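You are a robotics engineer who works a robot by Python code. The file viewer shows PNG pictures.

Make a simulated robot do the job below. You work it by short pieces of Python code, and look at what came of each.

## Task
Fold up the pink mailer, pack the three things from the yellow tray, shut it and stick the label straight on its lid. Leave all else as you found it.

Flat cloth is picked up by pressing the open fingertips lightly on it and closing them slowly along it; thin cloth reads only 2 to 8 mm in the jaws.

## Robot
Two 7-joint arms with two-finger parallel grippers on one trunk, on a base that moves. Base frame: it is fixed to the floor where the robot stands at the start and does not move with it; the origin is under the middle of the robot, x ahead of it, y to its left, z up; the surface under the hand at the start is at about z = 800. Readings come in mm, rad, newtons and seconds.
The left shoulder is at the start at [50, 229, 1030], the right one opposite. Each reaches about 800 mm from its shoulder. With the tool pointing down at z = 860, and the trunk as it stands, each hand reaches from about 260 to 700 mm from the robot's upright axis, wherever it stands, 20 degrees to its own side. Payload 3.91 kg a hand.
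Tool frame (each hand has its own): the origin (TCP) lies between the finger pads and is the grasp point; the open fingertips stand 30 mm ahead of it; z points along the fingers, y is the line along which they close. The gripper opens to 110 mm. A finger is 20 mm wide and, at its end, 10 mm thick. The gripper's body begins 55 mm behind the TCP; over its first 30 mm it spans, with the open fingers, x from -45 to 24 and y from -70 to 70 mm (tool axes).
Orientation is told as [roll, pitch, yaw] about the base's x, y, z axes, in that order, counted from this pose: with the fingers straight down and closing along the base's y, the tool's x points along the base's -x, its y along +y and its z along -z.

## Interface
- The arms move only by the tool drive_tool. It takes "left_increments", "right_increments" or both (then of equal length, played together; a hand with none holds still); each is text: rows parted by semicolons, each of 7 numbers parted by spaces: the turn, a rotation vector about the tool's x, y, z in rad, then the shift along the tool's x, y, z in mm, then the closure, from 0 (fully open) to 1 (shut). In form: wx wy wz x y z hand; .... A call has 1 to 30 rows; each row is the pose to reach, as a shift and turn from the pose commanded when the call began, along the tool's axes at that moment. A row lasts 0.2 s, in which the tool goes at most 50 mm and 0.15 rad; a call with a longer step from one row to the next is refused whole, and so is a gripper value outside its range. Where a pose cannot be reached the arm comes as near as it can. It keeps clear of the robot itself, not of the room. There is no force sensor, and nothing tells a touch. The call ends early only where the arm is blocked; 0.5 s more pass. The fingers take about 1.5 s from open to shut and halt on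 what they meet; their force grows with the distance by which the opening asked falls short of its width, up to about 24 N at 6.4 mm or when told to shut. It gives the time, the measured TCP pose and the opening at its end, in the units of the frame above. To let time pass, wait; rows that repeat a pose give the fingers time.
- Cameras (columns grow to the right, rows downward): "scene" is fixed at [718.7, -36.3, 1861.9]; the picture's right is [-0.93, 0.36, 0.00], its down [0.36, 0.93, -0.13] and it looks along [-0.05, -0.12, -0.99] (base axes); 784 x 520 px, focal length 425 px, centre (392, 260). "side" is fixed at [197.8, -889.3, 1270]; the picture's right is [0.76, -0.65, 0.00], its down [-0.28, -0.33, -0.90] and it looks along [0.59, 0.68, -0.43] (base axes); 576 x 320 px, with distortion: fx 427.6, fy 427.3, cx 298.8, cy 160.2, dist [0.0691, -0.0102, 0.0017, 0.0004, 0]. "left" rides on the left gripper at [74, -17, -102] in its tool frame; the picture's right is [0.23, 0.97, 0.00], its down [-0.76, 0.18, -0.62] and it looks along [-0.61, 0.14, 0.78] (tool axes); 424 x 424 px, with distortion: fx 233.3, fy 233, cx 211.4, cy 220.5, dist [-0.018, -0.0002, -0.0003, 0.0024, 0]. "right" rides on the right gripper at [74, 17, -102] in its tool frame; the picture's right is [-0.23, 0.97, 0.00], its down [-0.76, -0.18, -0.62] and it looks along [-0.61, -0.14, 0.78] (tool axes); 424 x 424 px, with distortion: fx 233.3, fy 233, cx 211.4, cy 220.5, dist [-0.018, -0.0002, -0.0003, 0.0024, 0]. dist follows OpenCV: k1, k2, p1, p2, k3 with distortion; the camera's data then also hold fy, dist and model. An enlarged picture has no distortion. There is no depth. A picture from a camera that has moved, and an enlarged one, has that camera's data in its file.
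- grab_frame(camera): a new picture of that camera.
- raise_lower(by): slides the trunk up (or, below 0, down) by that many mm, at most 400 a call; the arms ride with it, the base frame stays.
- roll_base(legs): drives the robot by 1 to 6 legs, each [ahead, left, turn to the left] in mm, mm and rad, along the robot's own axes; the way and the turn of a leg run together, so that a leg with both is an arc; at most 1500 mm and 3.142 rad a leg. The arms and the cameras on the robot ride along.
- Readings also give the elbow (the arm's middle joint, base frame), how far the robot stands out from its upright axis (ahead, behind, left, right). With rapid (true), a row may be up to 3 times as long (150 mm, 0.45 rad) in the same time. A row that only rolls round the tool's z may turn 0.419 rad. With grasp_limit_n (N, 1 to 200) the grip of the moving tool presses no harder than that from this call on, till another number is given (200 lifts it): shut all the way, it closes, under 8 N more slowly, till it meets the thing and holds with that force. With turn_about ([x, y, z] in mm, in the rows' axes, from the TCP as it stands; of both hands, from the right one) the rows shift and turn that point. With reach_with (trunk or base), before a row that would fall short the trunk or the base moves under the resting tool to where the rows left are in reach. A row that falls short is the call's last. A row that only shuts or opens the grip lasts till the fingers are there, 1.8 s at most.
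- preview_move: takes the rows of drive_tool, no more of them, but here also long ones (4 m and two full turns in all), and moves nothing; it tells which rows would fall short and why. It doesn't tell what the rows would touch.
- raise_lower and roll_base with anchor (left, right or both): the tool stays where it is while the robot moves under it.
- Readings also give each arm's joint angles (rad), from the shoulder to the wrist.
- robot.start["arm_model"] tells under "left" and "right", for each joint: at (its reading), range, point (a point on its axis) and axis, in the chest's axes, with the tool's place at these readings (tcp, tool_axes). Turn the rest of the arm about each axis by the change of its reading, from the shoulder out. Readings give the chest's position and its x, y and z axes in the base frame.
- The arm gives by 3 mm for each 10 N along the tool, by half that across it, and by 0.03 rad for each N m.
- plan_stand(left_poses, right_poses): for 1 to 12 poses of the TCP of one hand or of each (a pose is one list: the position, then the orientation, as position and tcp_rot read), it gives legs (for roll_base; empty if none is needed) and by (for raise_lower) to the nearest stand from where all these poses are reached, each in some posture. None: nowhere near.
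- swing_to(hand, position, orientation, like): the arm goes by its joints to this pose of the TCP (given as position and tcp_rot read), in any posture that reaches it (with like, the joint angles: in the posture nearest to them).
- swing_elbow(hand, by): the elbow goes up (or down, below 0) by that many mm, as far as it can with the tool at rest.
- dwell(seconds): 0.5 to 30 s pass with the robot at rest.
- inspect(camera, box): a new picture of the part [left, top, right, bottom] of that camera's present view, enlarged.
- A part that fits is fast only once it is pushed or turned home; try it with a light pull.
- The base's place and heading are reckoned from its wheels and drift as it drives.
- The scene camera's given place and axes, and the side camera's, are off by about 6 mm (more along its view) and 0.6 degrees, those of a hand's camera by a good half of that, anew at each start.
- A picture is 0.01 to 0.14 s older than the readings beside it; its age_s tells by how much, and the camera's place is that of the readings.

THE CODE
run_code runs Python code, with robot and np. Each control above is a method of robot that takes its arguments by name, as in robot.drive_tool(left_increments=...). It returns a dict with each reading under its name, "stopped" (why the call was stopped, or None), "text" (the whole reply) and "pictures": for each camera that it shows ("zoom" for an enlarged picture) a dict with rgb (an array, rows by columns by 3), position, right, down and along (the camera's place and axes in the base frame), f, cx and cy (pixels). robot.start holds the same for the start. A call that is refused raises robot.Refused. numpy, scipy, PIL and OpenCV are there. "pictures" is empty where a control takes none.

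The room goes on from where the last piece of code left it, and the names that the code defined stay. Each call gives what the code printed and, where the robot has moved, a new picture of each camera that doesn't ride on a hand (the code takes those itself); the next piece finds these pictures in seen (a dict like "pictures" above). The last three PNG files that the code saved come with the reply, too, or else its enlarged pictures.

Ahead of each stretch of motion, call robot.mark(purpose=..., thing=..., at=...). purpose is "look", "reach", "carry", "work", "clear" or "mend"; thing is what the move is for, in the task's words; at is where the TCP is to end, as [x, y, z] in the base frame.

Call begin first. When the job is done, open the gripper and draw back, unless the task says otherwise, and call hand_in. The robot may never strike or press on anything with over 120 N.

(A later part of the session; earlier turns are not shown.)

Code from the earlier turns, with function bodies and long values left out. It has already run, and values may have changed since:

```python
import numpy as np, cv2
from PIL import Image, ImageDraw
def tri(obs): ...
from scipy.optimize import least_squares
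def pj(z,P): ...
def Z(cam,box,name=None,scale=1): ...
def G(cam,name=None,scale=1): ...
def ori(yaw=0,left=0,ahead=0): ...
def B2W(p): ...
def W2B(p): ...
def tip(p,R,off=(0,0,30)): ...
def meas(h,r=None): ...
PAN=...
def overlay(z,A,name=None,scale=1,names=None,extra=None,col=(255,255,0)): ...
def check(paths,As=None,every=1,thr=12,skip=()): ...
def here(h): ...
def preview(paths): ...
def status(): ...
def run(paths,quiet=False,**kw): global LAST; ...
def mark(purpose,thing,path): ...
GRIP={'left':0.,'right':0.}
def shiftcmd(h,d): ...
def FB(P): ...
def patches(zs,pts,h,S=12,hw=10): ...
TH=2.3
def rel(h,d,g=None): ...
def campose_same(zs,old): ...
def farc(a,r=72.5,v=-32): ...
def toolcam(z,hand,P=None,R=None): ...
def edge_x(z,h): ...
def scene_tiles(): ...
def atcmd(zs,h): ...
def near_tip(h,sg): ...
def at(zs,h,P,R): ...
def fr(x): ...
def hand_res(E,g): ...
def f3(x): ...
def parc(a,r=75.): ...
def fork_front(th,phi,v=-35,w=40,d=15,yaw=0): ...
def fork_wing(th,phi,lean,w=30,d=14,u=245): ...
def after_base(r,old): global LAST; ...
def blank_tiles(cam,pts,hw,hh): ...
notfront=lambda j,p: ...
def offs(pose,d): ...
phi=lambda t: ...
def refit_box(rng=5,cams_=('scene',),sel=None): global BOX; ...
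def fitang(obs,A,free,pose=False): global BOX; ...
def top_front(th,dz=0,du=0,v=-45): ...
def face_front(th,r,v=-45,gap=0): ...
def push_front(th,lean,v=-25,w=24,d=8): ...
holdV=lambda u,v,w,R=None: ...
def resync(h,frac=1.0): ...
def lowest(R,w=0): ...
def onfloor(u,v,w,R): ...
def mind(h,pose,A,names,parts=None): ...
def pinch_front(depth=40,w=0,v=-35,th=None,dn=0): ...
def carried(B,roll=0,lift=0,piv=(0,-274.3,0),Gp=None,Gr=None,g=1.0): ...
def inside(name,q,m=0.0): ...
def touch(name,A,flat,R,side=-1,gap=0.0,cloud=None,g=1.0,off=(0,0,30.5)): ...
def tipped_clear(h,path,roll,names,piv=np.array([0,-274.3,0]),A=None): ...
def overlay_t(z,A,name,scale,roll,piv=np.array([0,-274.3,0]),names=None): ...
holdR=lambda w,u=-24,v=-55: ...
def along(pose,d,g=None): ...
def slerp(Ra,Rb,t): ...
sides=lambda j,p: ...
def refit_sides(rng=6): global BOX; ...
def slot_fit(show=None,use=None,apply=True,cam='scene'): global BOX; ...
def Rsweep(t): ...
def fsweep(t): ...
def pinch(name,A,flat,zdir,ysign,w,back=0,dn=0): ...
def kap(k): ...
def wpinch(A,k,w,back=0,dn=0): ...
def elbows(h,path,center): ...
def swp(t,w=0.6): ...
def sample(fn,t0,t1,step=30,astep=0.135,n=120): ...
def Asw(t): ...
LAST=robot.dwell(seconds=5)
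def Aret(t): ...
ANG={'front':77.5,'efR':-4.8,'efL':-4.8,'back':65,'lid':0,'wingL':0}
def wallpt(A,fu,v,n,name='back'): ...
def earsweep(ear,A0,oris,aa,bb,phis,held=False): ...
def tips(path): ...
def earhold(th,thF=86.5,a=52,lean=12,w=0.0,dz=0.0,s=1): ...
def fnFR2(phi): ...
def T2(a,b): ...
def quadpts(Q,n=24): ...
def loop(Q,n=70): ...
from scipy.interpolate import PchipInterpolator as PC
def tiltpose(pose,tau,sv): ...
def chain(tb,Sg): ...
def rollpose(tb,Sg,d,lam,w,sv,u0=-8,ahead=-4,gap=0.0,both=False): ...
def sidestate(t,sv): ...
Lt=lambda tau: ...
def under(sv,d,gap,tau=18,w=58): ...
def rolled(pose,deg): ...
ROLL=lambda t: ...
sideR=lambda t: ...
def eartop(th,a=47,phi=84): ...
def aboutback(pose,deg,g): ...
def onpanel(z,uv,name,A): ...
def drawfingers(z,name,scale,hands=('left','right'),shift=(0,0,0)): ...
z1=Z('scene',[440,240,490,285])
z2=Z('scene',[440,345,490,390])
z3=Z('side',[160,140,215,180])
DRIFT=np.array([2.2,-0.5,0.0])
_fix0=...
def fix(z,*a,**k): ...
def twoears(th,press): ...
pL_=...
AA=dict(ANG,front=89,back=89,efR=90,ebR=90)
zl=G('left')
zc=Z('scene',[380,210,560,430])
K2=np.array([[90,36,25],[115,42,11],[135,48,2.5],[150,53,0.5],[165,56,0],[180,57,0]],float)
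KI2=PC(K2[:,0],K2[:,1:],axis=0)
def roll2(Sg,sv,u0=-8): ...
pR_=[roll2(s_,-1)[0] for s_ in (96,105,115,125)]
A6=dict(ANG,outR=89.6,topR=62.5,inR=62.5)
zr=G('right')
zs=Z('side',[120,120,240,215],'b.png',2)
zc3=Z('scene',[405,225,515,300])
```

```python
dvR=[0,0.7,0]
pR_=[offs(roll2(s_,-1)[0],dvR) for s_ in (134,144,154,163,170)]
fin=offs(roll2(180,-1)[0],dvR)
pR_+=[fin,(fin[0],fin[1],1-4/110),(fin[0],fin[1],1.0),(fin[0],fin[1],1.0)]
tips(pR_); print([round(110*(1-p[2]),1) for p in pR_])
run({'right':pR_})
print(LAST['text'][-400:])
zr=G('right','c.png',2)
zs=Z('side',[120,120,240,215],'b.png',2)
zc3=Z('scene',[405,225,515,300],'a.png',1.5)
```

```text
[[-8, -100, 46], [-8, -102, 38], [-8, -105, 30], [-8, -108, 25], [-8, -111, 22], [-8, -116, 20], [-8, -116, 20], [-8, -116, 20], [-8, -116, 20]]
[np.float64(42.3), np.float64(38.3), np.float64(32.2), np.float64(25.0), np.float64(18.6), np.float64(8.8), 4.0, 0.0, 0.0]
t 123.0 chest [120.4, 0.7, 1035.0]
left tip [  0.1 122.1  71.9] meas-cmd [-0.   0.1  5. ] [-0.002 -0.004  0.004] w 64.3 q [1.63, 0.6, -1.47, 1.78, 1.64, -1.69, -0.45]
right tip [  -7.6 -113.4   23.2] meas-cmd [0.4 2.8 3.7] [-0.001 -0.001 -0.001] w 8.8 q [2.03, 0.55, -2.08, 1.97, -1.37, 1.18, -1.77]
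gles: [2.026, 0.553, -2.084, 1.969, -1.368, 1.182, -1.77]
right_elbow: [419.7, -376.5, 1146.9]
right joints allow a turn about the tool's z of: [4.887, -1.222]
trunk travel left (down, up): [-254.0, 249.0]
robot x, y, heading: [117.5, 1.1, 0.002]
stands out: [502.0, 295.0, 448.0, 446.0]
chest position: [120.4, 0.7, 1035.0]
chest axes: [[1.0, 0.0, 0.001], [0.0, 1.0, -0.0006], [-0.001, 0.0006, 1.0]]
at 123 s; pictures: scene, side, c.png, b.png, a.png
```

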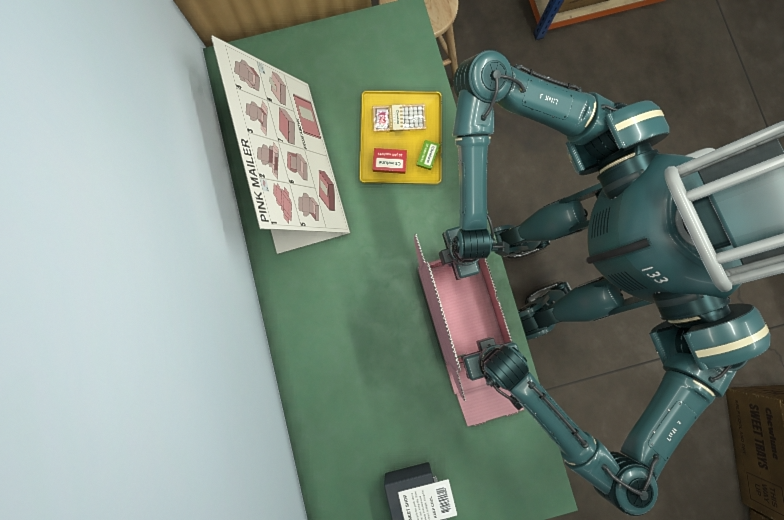

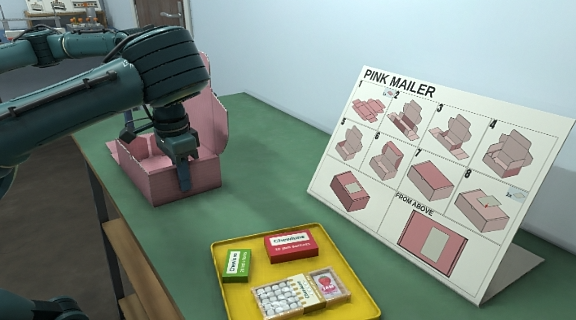

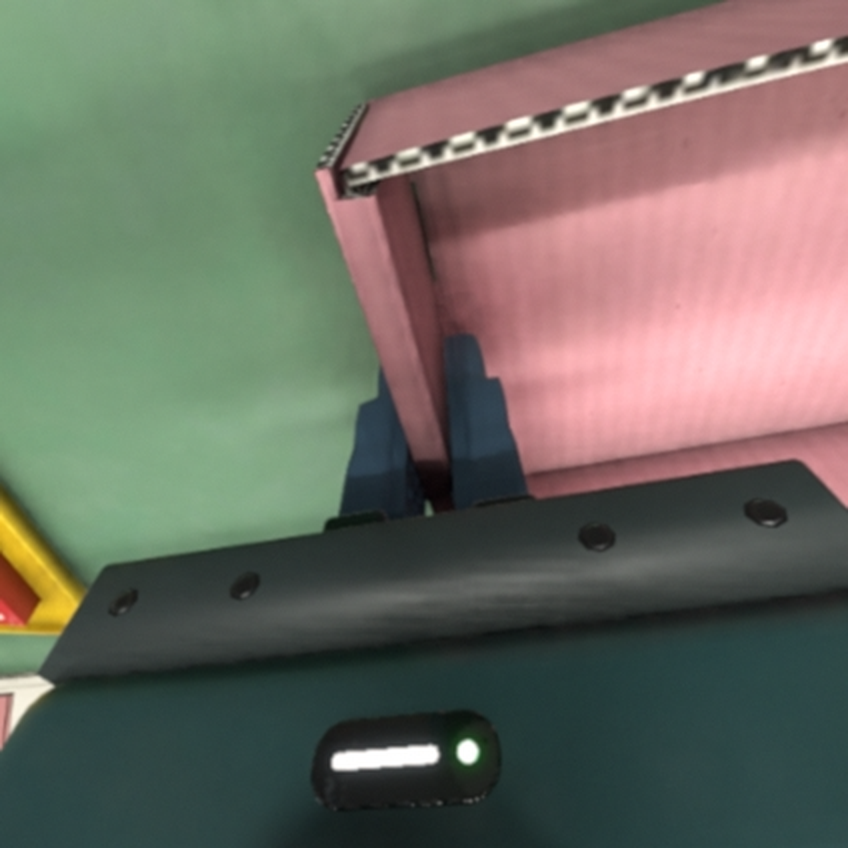

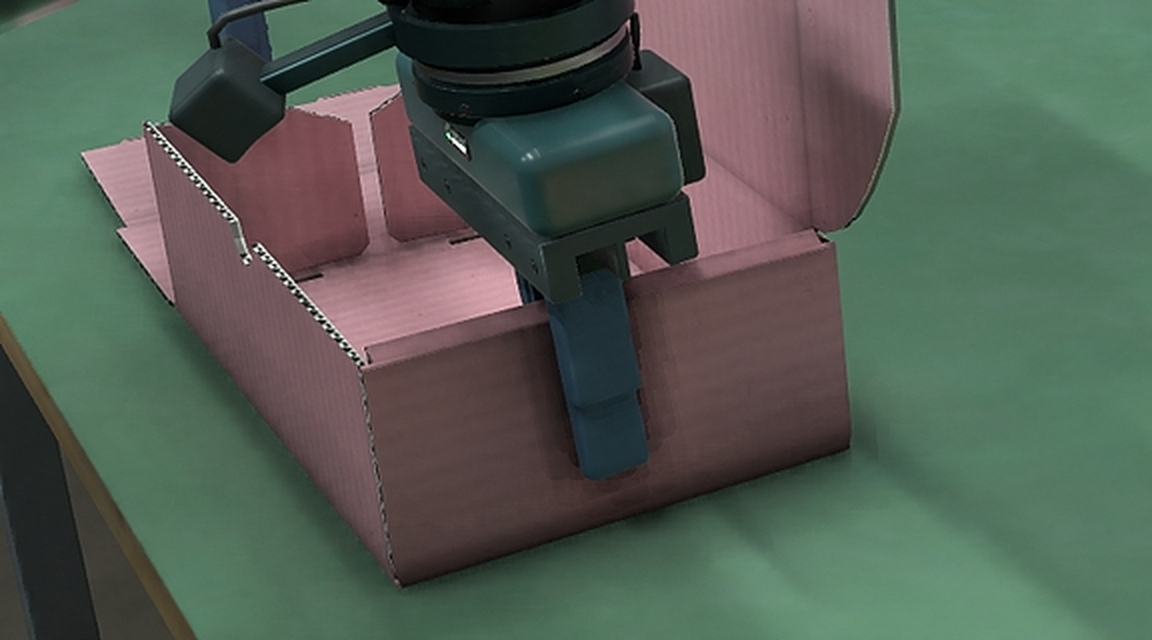

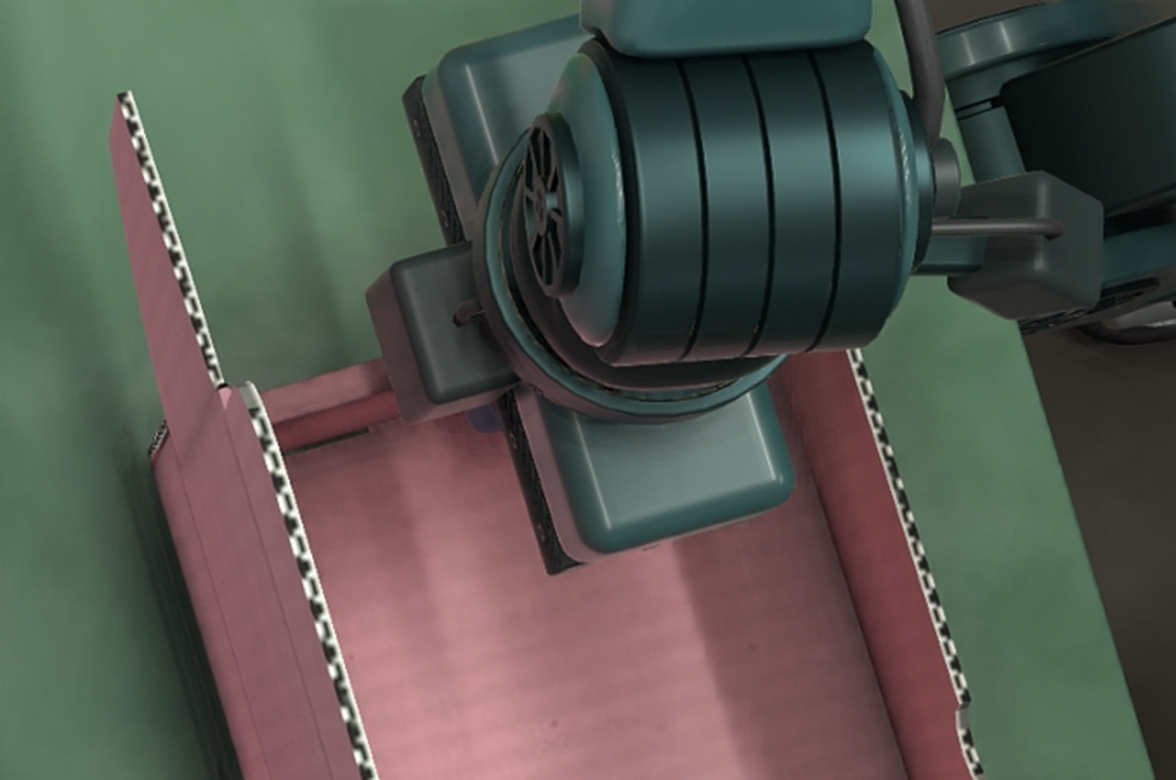

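```python
print(LAST['text']); print([k for k in LAST.keys()])
z1=Z('right',[150,60,260,170],'a.png',2.5)
z2=Z('scene',[418,252,452,274],'b.png',1.5)
z3=Z('side',[145,160,175,185],'c.png',1.5)
```

```text
clock: 123.0
left_position: [565.6, 117.6, 901.8]
left_tcp_rot: [0.004, -0.002, -1.649]
left_gripper_width: 64.3
left_joint angles: [1.627, 0.597, -1.466, 1.785, 1.642, -1.691, -0.454]
left_elbow: [434.3, 384.9, 1053.9]
right_position: [536.6, -116.3, 853.0]
right_tcp_rot: [-0.001, -0.071, -0.083]
right_gripper_width: 8.8
right_joint angles: [2.026, 0.553, -2.084, 1.969, -1.368, 1.182, -1.77]
right_elbow: [419.7, -376.5, 1146.9]
right joints allow a turn about the tool's z of: [4.887, -1.222]
trunk travel left (down, up): [-254.0, 249.0]
robot x, y, heading: [117.5, 1.1, 0.002]
stands out: [502.0, 295.0, 448.0, 446.0]
chest position: [120.4, 0.7, 1035.0]
chest axes: [[1.0, 0.0, 0.001], [0.0, 1.0, -0.0006], [-0.001, 0.0006, 1.0]]
['stopped', 'text', 'clock', 'left_position', 'left_tcp_rot', 'left_gripper_width', 'left_joint angles', 'left_elbow', 'right_position', 'right_tcp_rot', 'right_gripper_width', 'right_joint angles', 'right_elbow', "right joints allow a turn about the tool's z of", 'trunk travel left (down, up)', 'robot x, y, heading', 'stands out', 'chest position', 'chest axes', 'pictures']
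at 123 s; pictures: a.png, b.png, c.png
```

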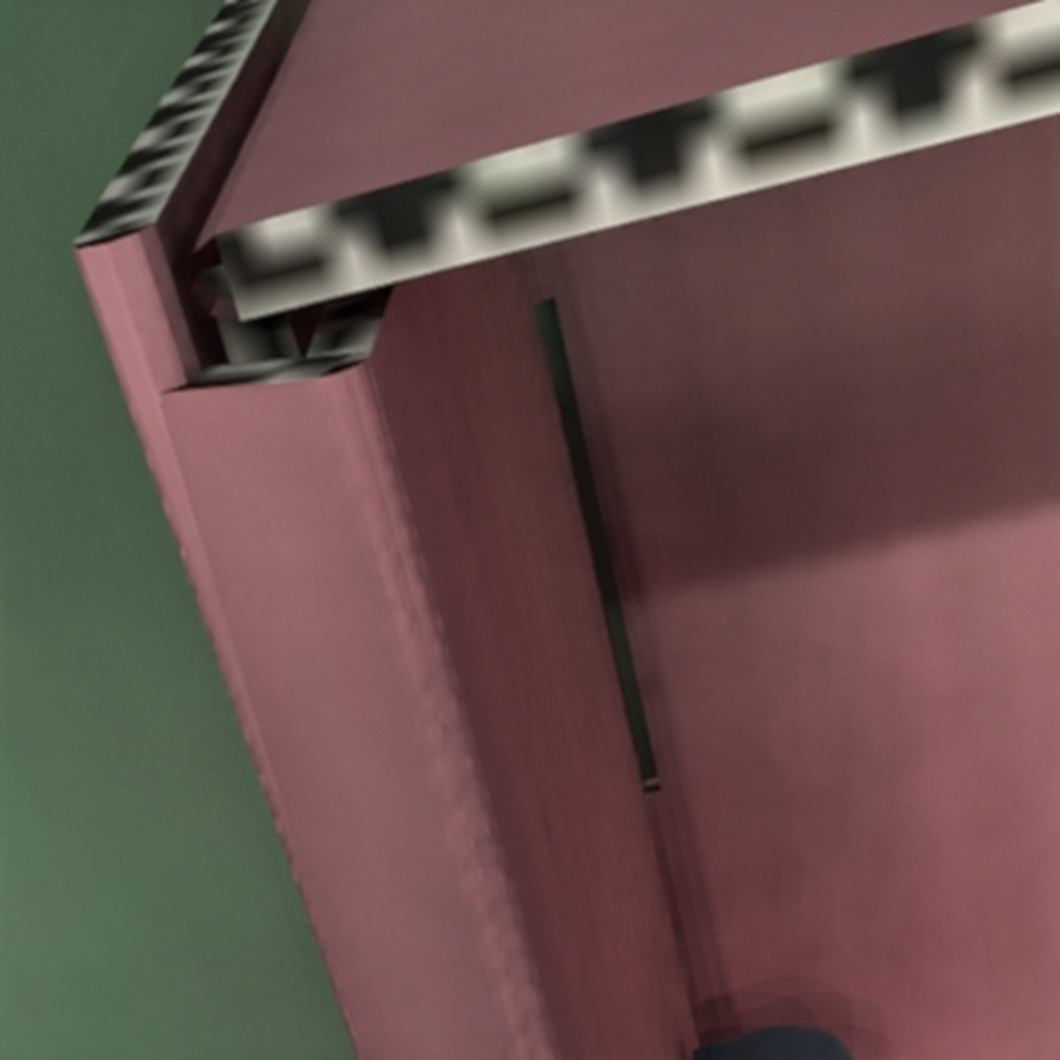

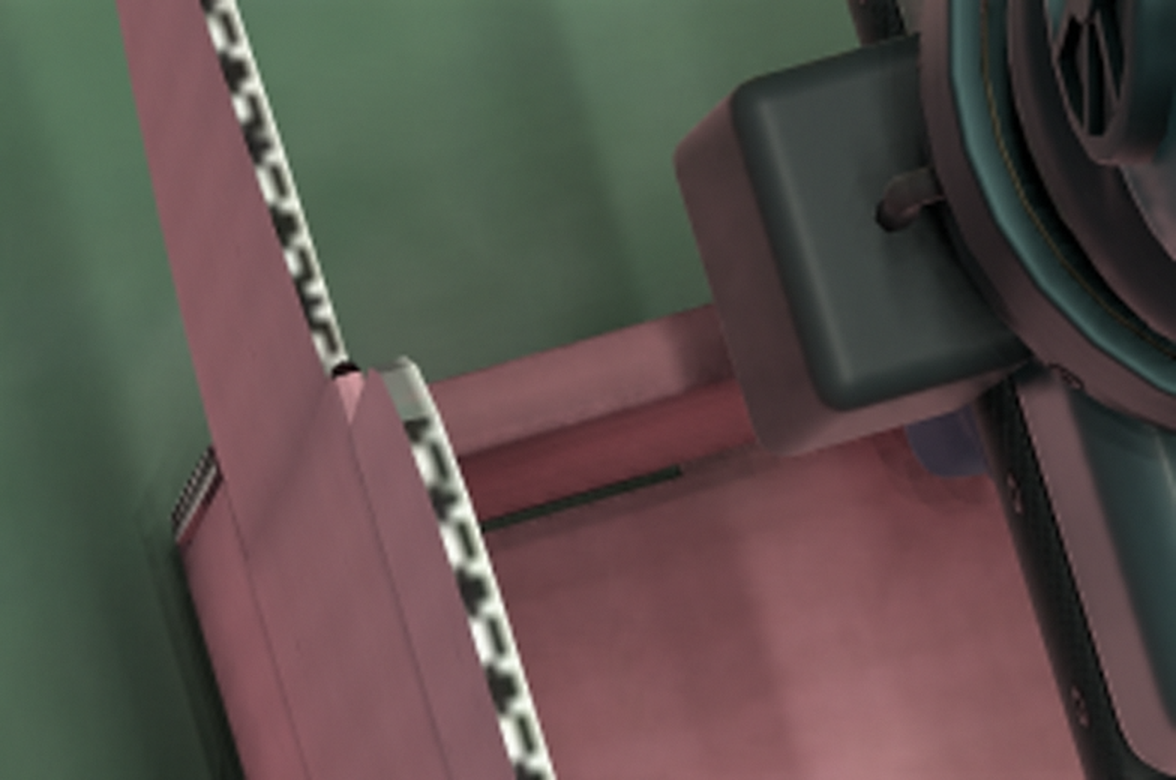

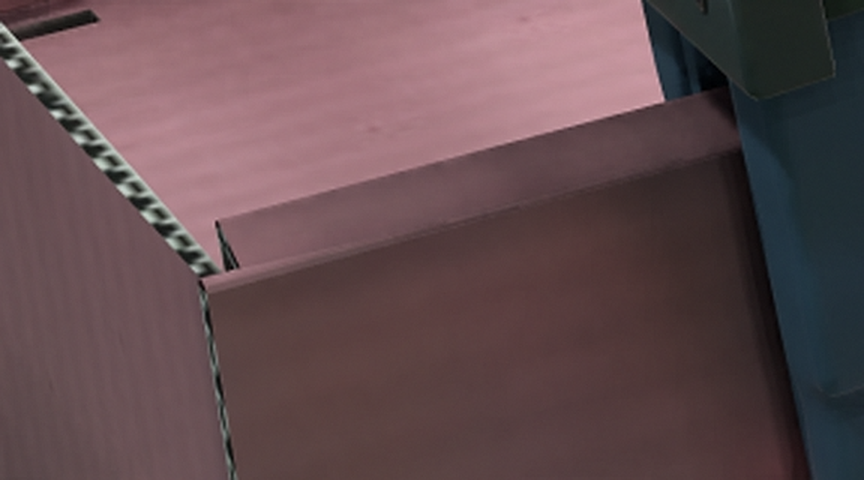

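```python
pR_=[rel('right',(0,1.0,-4)),rel('right',(0,2.0,-8)),rel('right',(0,2.3,-11.5)),rel('right',(0,2.3,-11.5))]
mark('work','tabs of the right side of the pink mailer',pR_)
run({'right':pR_})
print([l for l in LAST['text'].split('\n') if 'lick' in l or 'heard' in l], [k for k in LAST.keys()][-8:])
z1=Z('right',[150,60,260,170],'a.png',2.5)
z3=Z('side',[145,160,175,185],'c.png',1.5)
```

```text
t 124.1 chest [119.2, -0.8, 1034.5]
left tip [  0.  122.1  71.9] meas-cmd [-0.1  0.1  5. ] [-0.001 -0.004  0.004] w 64.3 q [1.63, 0.6, -1.47, 1.78, 1.64, -1.69, -0.45]
right tip [  -6.6 -114.2   18.3] meas-cmd [ 1.1 -0.2 10.3] [-0.003 -0.009 -0.   ] w 8.8 q [2.03, 0.55, -2.1, 1.97, -1.38, 1.16, -1.76]
[] ['right_elbow', "right joints allow a turn about the tool's z of", 'trunk travel left (down, up)', 'robot x, y, heading', 'stands out', 'chest position', 'chest axes', 'pictures']
at 124 s; pictures: scene, side, a.png, c.png
```

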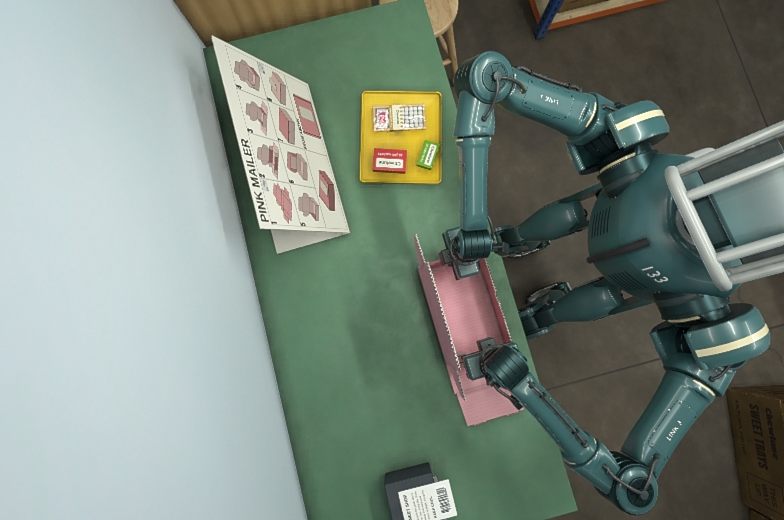

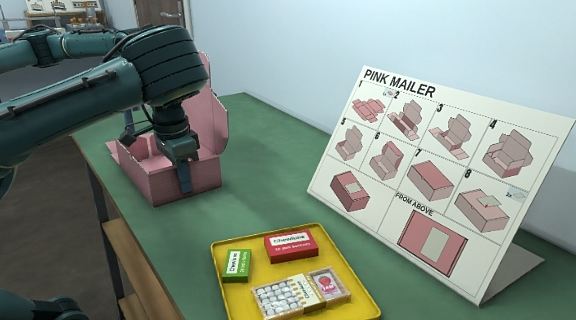

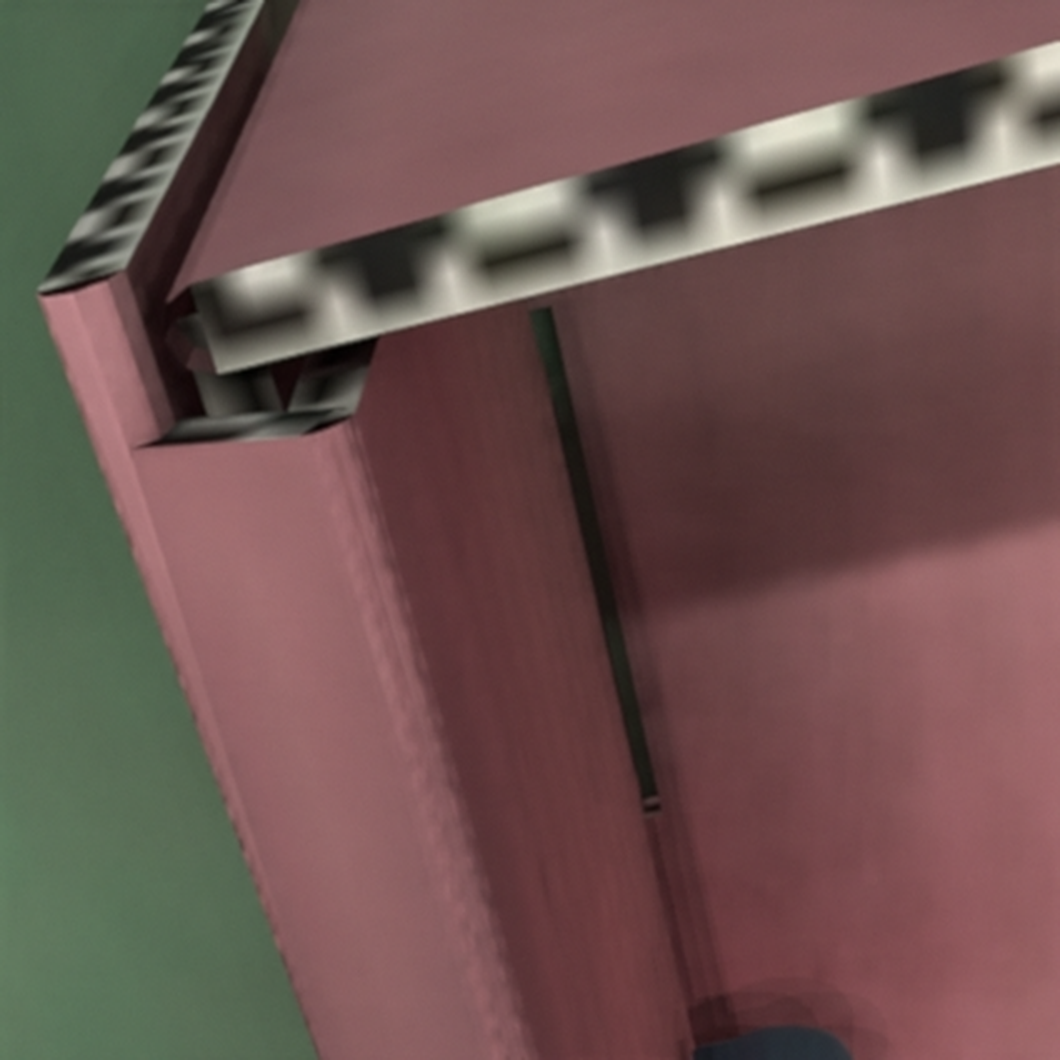

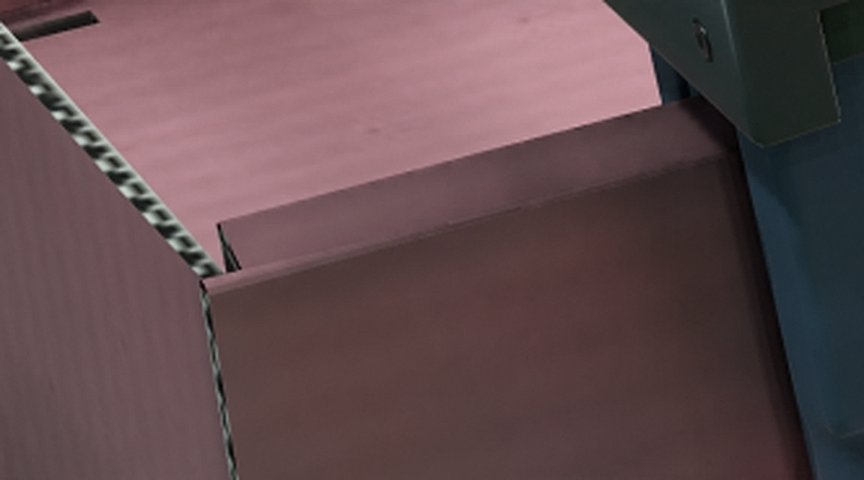

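```python
zs=Z('side',[140,140,230,210]); Image.fromarray(zs['rgb']).resize((1728,960),Image.LANCZOS).save('a.png')
z4=Z('side',[205,140,235,162]); Image.fromarray(z4['rgb']).resize((1152,640),Image.LANCZOS).save('b.png')
z5=Z('left',[60,100,360,330]); Image.fromarray(z5['rgb']).resize((848,848),Image.LANCZOS).save('c.png')
```

```text
at 124 s; pictures: a.png, b.png, c.png
```

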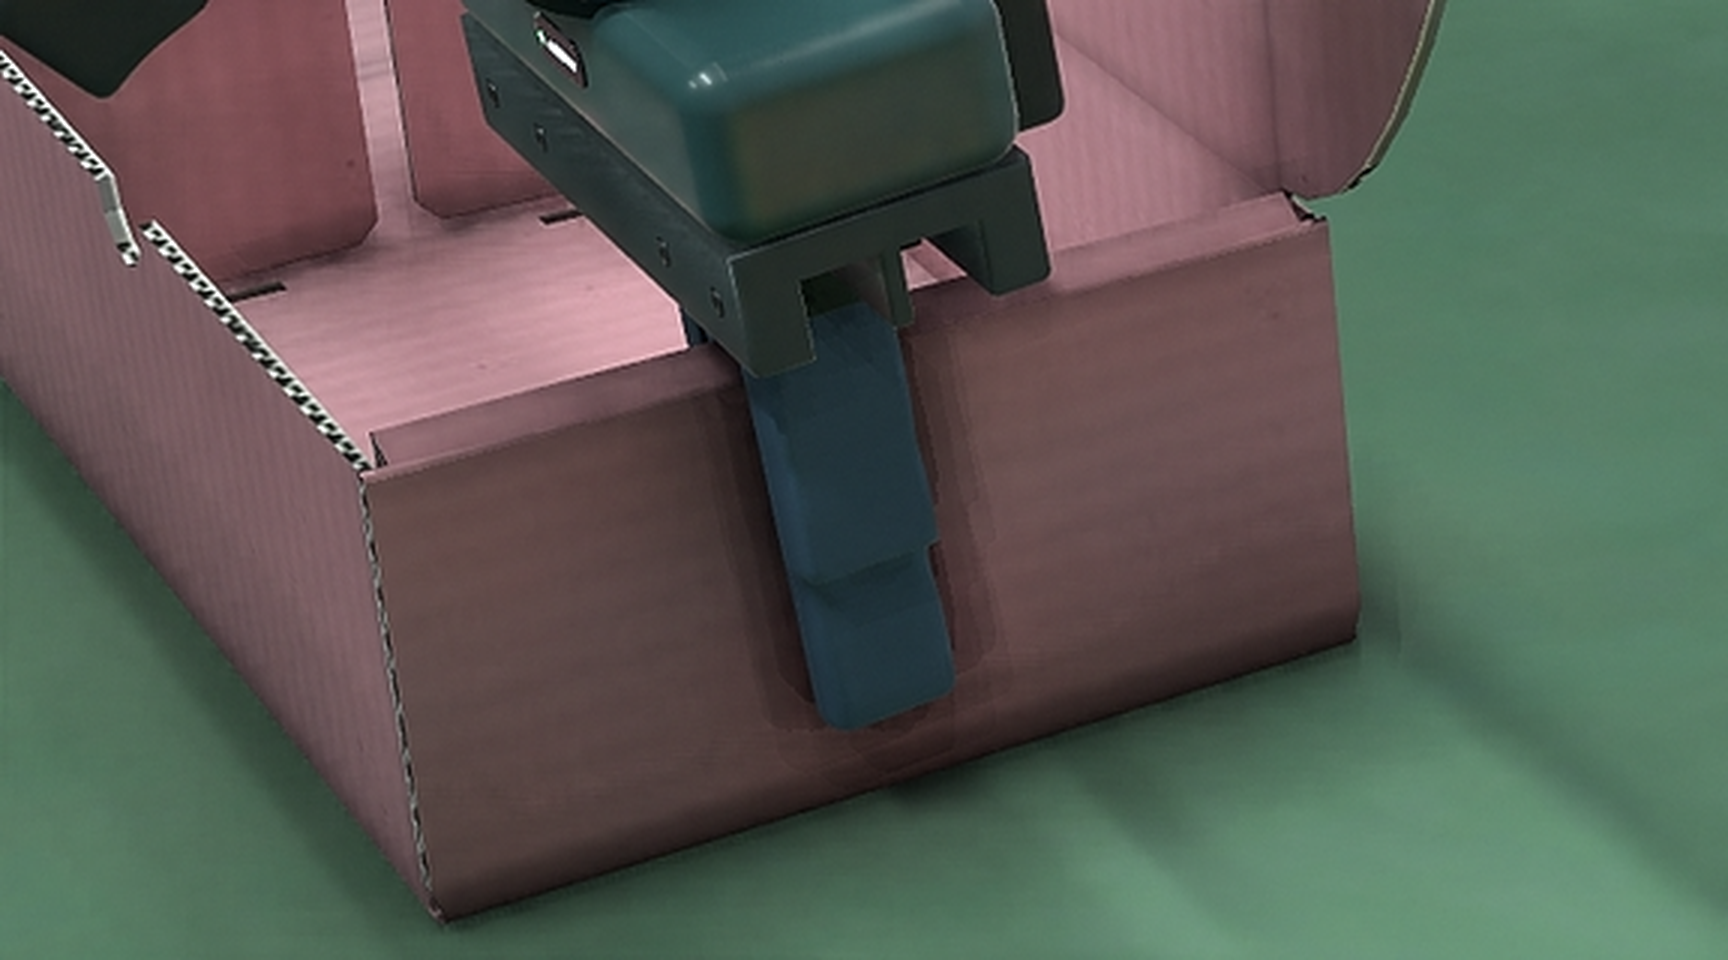

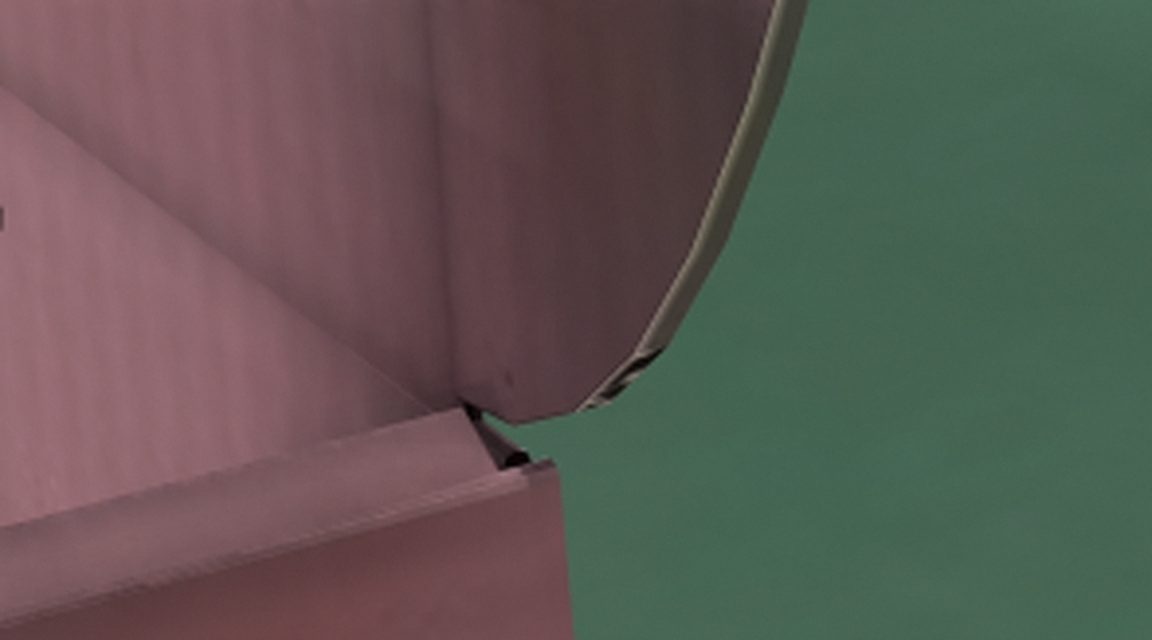

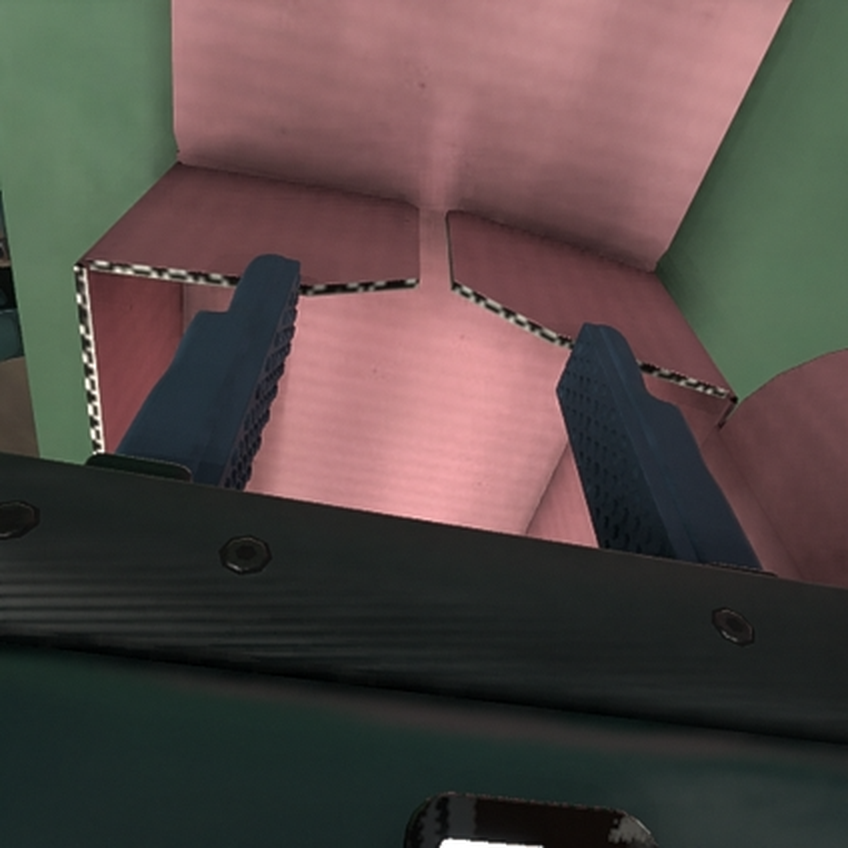

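```python
obs=[(zs,(437/3,918/3),'outR',(-77.5,-120)),(zs,(1358/3,634/3),'outR',(77.5,-120)),(zs,(364/3,478/3),'outR',(-77.5,-194.8)),(zs,(1326/3,224/3),'outR',(77.5,-194.8))]
A,Bn=fitang(obs,dict(ANG,outR=90),['outR'],pose=True)
BOX=Bn
for z,u_,d_ in ((z4,73.3,np.array([-37,-64.])/2),(z3,-73.3,np.array([-12,-48.])/1.5)):
    p0=np.array([u_,-118,77.]); J=np.c_[pj(z,B2W(p0+[0,1,0]))[0]-pj(z,B2W(p0))[0],pj(z,B2W(p0+[0,0,1]))[0]-pj(z,B2W(p0))[0]]
    x=np.linalg.solve(J,d_); print(x.round(2),np.degrees(np.arctan2(x[1],x[0])).round(1),J.round(2).tolist())
def onu(z,uv,u_):
    s=least_squares(lambda x:pj(z,B2W([u_,x[0],x[1]]))[0]-np.array(uv),[-118,76]); return s.x.round(1)
print(onu(z4,(465/2,406/2),73.3),onu(z4,(553/2,463/2),77.5),onu(z3,(220/1.5,224/1.5),-73.3),onu(z3,(203/1.5,281/1.5),-77.5))
P_,e_=tri([(z3,(220/1.5,224/1.5)),(z1,(303/2.5,435/2.5))]); P2_,e2_=tri([(z3,(203/1.5,283/1.5)),(z1,(55/2.5,292/2.5))]); print(W2B(P_).round(1),e_,W2B(P2_).round(1),e2_)
```

```text
{'outR': np.float64(90.3)} [556.3   0.3  -4.8] res px [-0.4 -0.   0.7 -0.4 -0.1  0.5 -0.1 -0.3]
[5.73 3.17] 29.0 [[-2.95, -0.51], [-2.26, -6.0]]
[1.65 4.96] 71.6 [[-2.12, -0.91], [-2.37, -5.67]]
[-113.9   80.4] [-119.6   76.7] [-112.1   79.2] [-118.    76.2]
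[ -75.3 -115.8   80.8] [1.0293616181874425, 1.0293616181873677] [ -79.5 -121.7   77.7] [0.9808948561041644, 0.9808948561042364]
at 124 s; pictures: none, as the robot has not moved
```

```python
BOX=[556.3,0.0,-4.8]; ANG.update(outR=90,topR=61,inR=119)
Pm,Rm=meas('right'); tipm=W2B(Pm+Rm@[0,0,30.5]); print(tipm.round(1))
def leanpose(gam,dw,sv=-1,cen=(-9,47),v=None,L=28.8):
    R=ori(0,0,-gam); p=np.array([cen[0],v,cen[1]+dw])+R@[0,0,L]
    return (*tip(p,R,(0,0,30.5)),1.0)
def edgeh(pose): return W2B(pose[0]+pose[1]@[24,0,-55]).round(1)
vR=tipm[1]
pR_=[leanpose(4,-4,v=vR),leanpose(11,-3,v=vR),leanpose(18.5,-3,v=vR),leanpose(26,-4,v=vR),leanpose(26,-11,v=vR),leanpose(26,-17,v=vR),leanpose(26,-21,v=vR),leanpose(26,-21,v=vR)]
tips([here('right')]+pR_); print([edgeh(p).tolist() for p in pR_])
check({'right':[(p[0],p[1],0.92) for p in pR_[:5]]},thr=25,skip=('left',))
elbows('right',pR_,0)
preview({'right':pR_})
```

```text
[  -6.7 -118.3   17.8]
[[-8, -118, 8], [-7, -118, 15], [-4, -118, 16], [0, -118, 17], [3, -118, 18], [3, -118, 11], [3, -118, 5], [3, -118, 1], [3, -118, 1]]
[[-36.9, -118.3, 97.9], [-43.4, -118.3, 95.1], [-49.8, -118.3, 90.2], [-55.4, -118.3, 83.4], [-55.4, -118.3, 76.4], [-55.4, -118.3, 70.4], [-55.4, -118.3, 66.4], [-55.4, -118.3, 66.4]]
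reach {'right': (np.float64(0.3), 'j4', 3)}
close: {'right fing table': (6.2, 4), 'right fing floor': (3.9, 4), 'right fing ebR': (1.7, 1), 'right fing efR': (1.7, 0), 'right fing outR': (1.6, 4), 'right fing topR': (-0.8, 0), 'right fing inR': (-0.8, 0), 'right body front': (19.0, 4), 'right body ebR': (24.8, 0), 'right body efR': (1.7, 4), 'right body outR': (0.6, 4), 'right body topR': (-0.8, 4), 'right body inR': (-0.8, 3)}
0 [[420, -375, 1145], [414, -372, 1163], [417, -364, 1164], [421, -362, 1159]] [ 2.07  0.49 -2.24  2.21 -1.94  1.07 -1.27]
every row is in reach
at 124 s; pictures: scene, side
```

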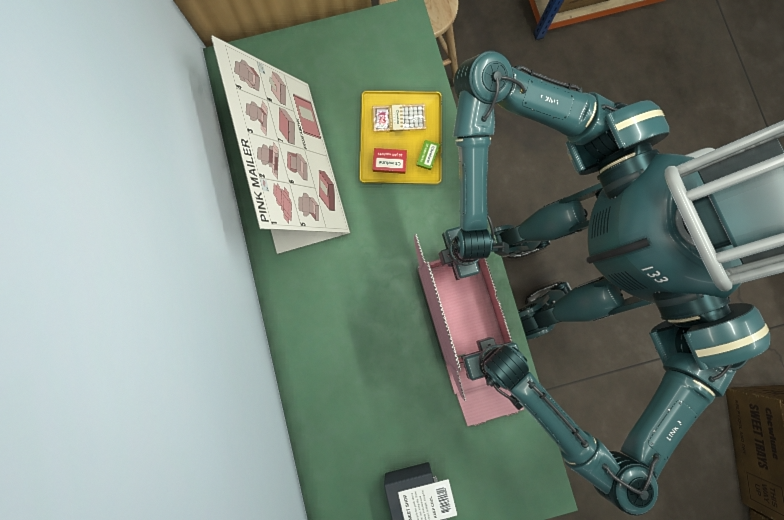

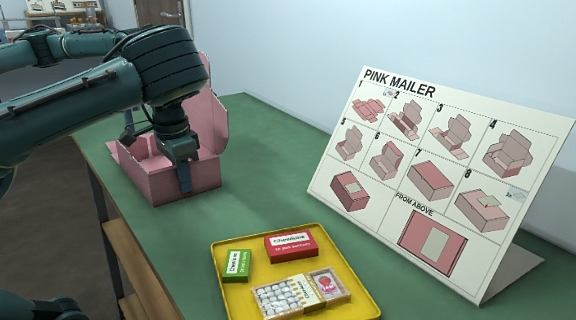

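```python
mark('work','tabs of the right side of the pink mailer',pR_)
run({'right':pR_},grasp_limit_n=12)
print(LAST['text'][-330:])
print('edge',edgeh(meas('right')))
z1=G('right','a.png',2)
z4=Z('side',[205,140,235,162],'b.png',2)
zs=Z('side',[140,140,230,210],'c.png',3)
```

```text
t 126.3 chest [119.4, -0.1, 1033.0]
left tip [ -1.6 117.1  71.8] meas-cmd [-1.  -0.7  4.9] [-0.001 -0.002  0.004] w 64.0 q [1.63, 0.6, -1.46, 1.78, 1.65, -1.7, -0.46]
right tip [   3.4 -118.5   12.4] meas-cmd [ 0.1 -0.2 11.9] [-0.001  0.005  0.001] w 9.6 q [2.09, 0.51, -2.22, 2.21, -1.9, 1.09, -1.3]
416.5, -368.5, 1162.6]
right joints allow a turn about the tool's z of: [4.887, -1.92]
trunk travel left (down, up): [-254.0, 249.0]
robot x, y, heading: [117.5, 1.1, 0.002]
stands out: [501.0, 295.0, 447.0, 436.0]
chest position: [119.4, -0.1, 1033.0]
chest axes: [[1.0, -0.0001, 0.0023], [0.0001, 1.0, 0.0], [-0.0023, 0.0, 1.0]]
edge [ -55.1 -118.5   78.5]
at 127 s; pictures: scene, side, a.png, b.png, c.png
```

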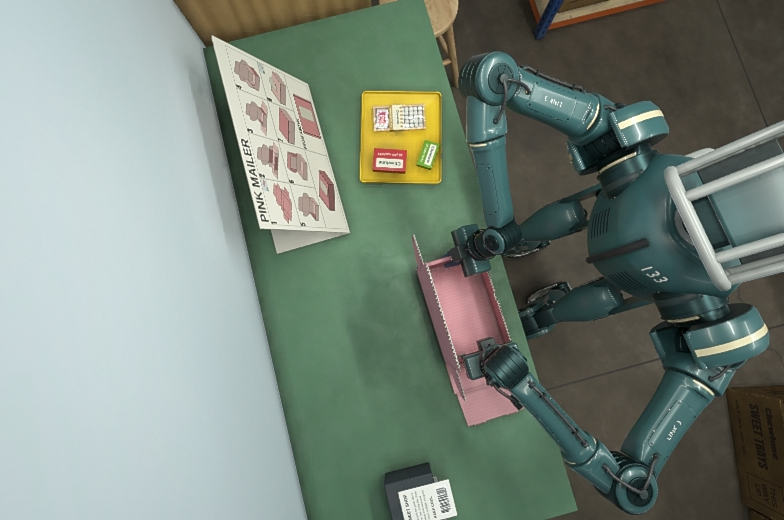

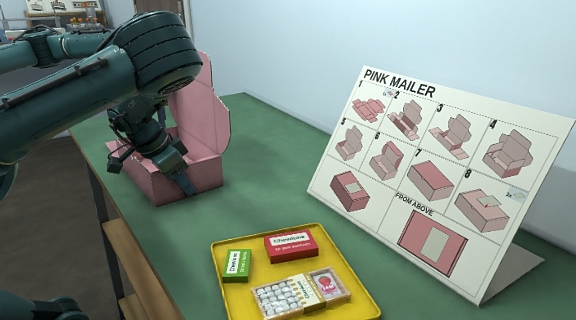

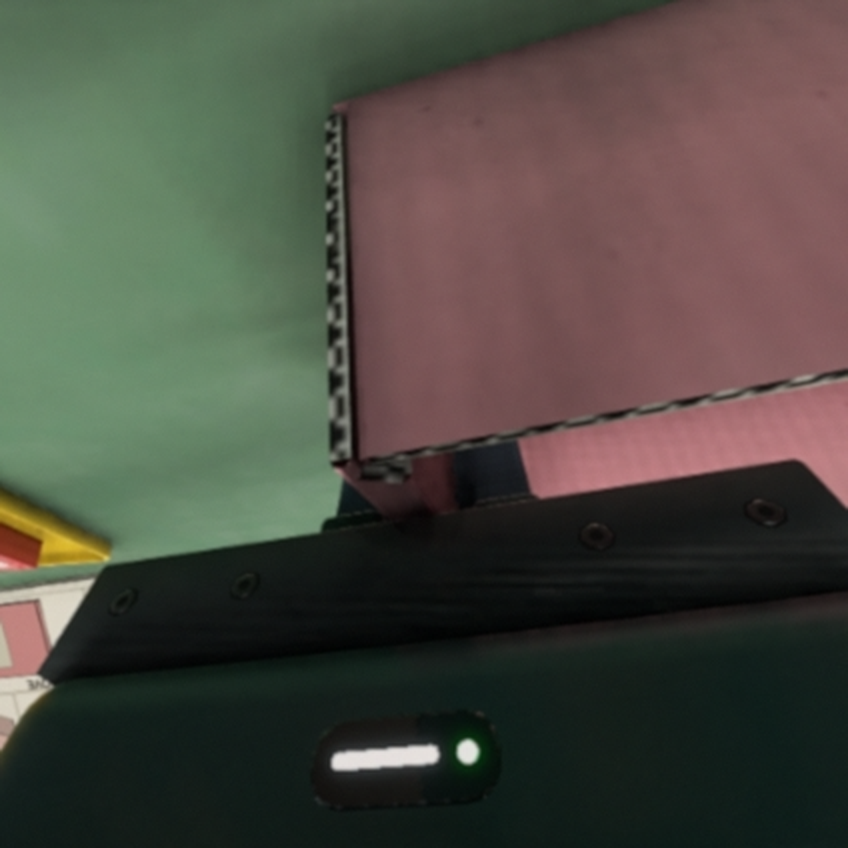

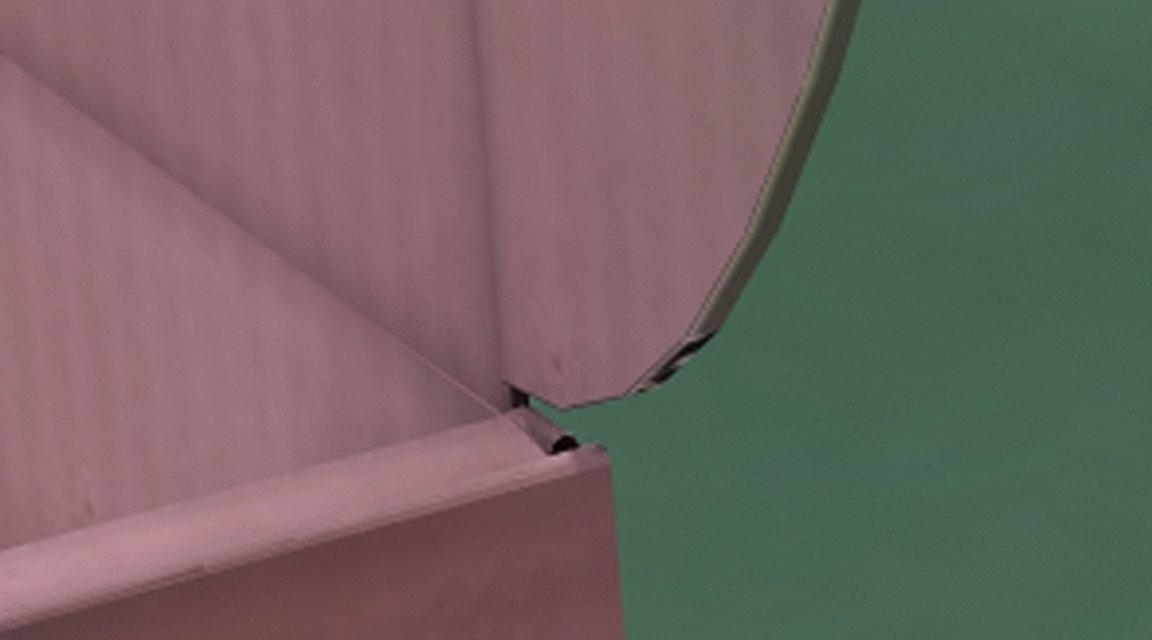

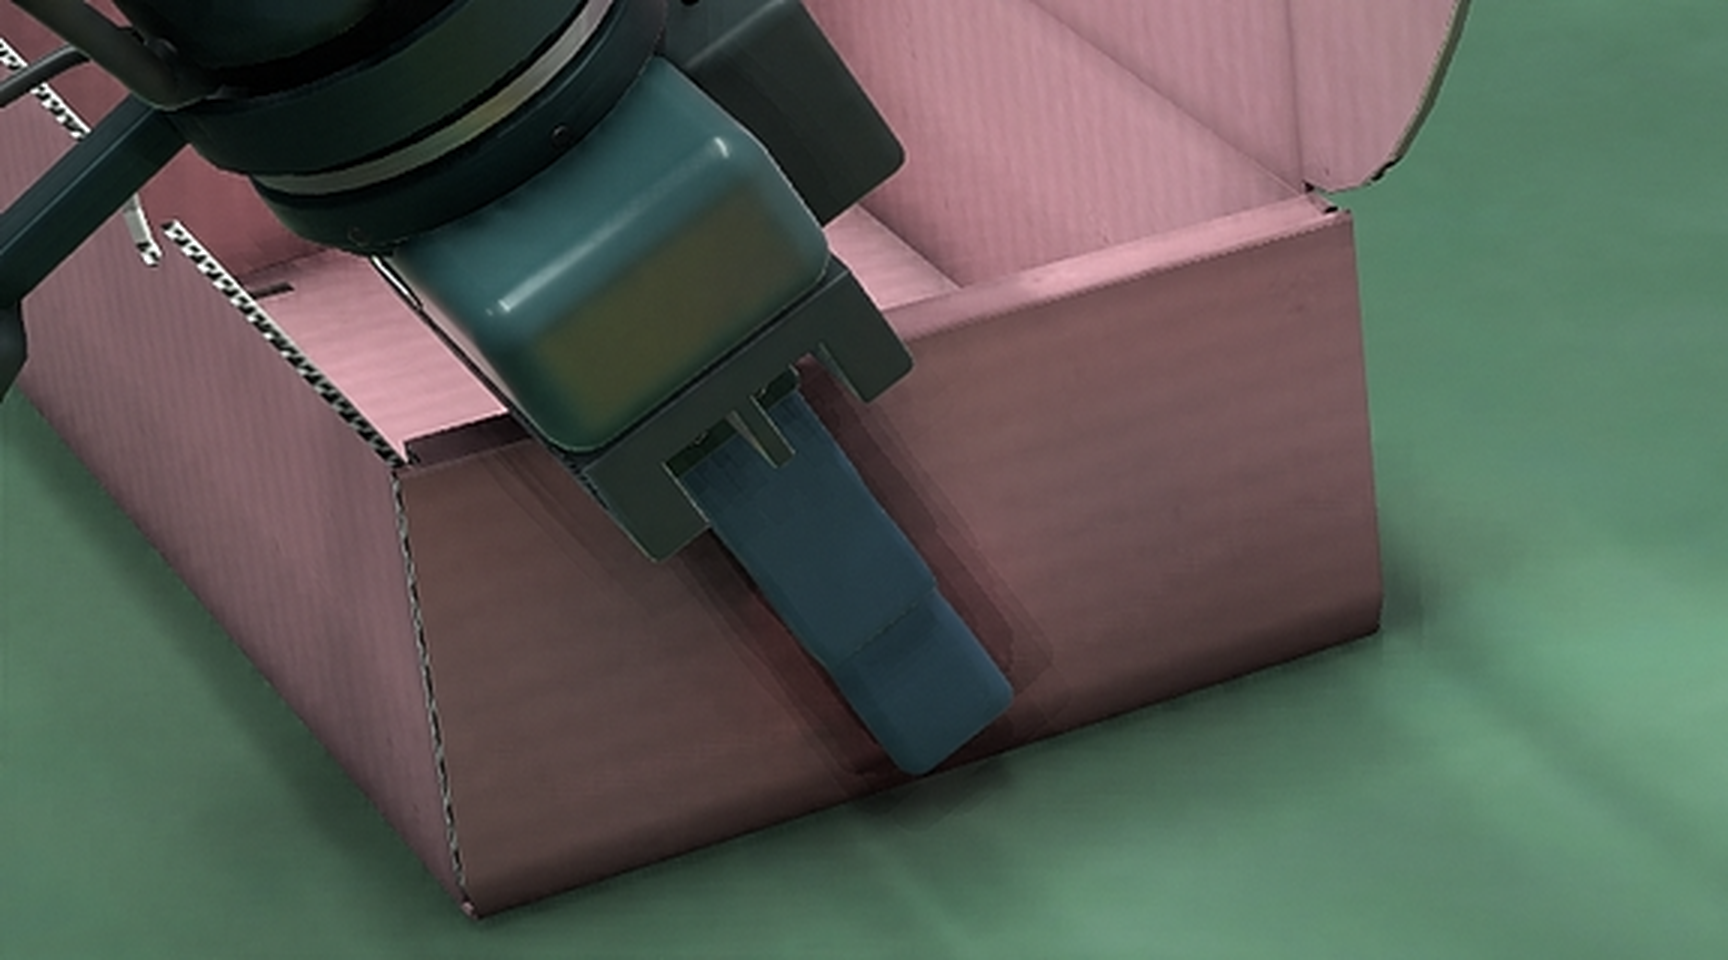

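```python
z2=Z('scene',[418,252,452,274],'a.png',1.5)
z5=Z('right',[140,190,260,280],'b.png',2)
print(LAST['text'][:300])
```

```text
clock: 126.3
left_position: [564.5, 116.9, 901.7]
left_tcp_rot: [0.002, -0.001, -1.649]
left_gripper_width: 64.0
left_joint angles: [1.63, 0.595, -1.463, 1.782, 1.648, -1.696, -0.456]
left_elbow: [437.7, 389.6, 1049.7]
right_position: [536.8, -117.3, 839.3]
right_tcp_rot: [-0.001, -0.449, -0.082]
ri
at 127 s; pictures: a.png, b.png
```

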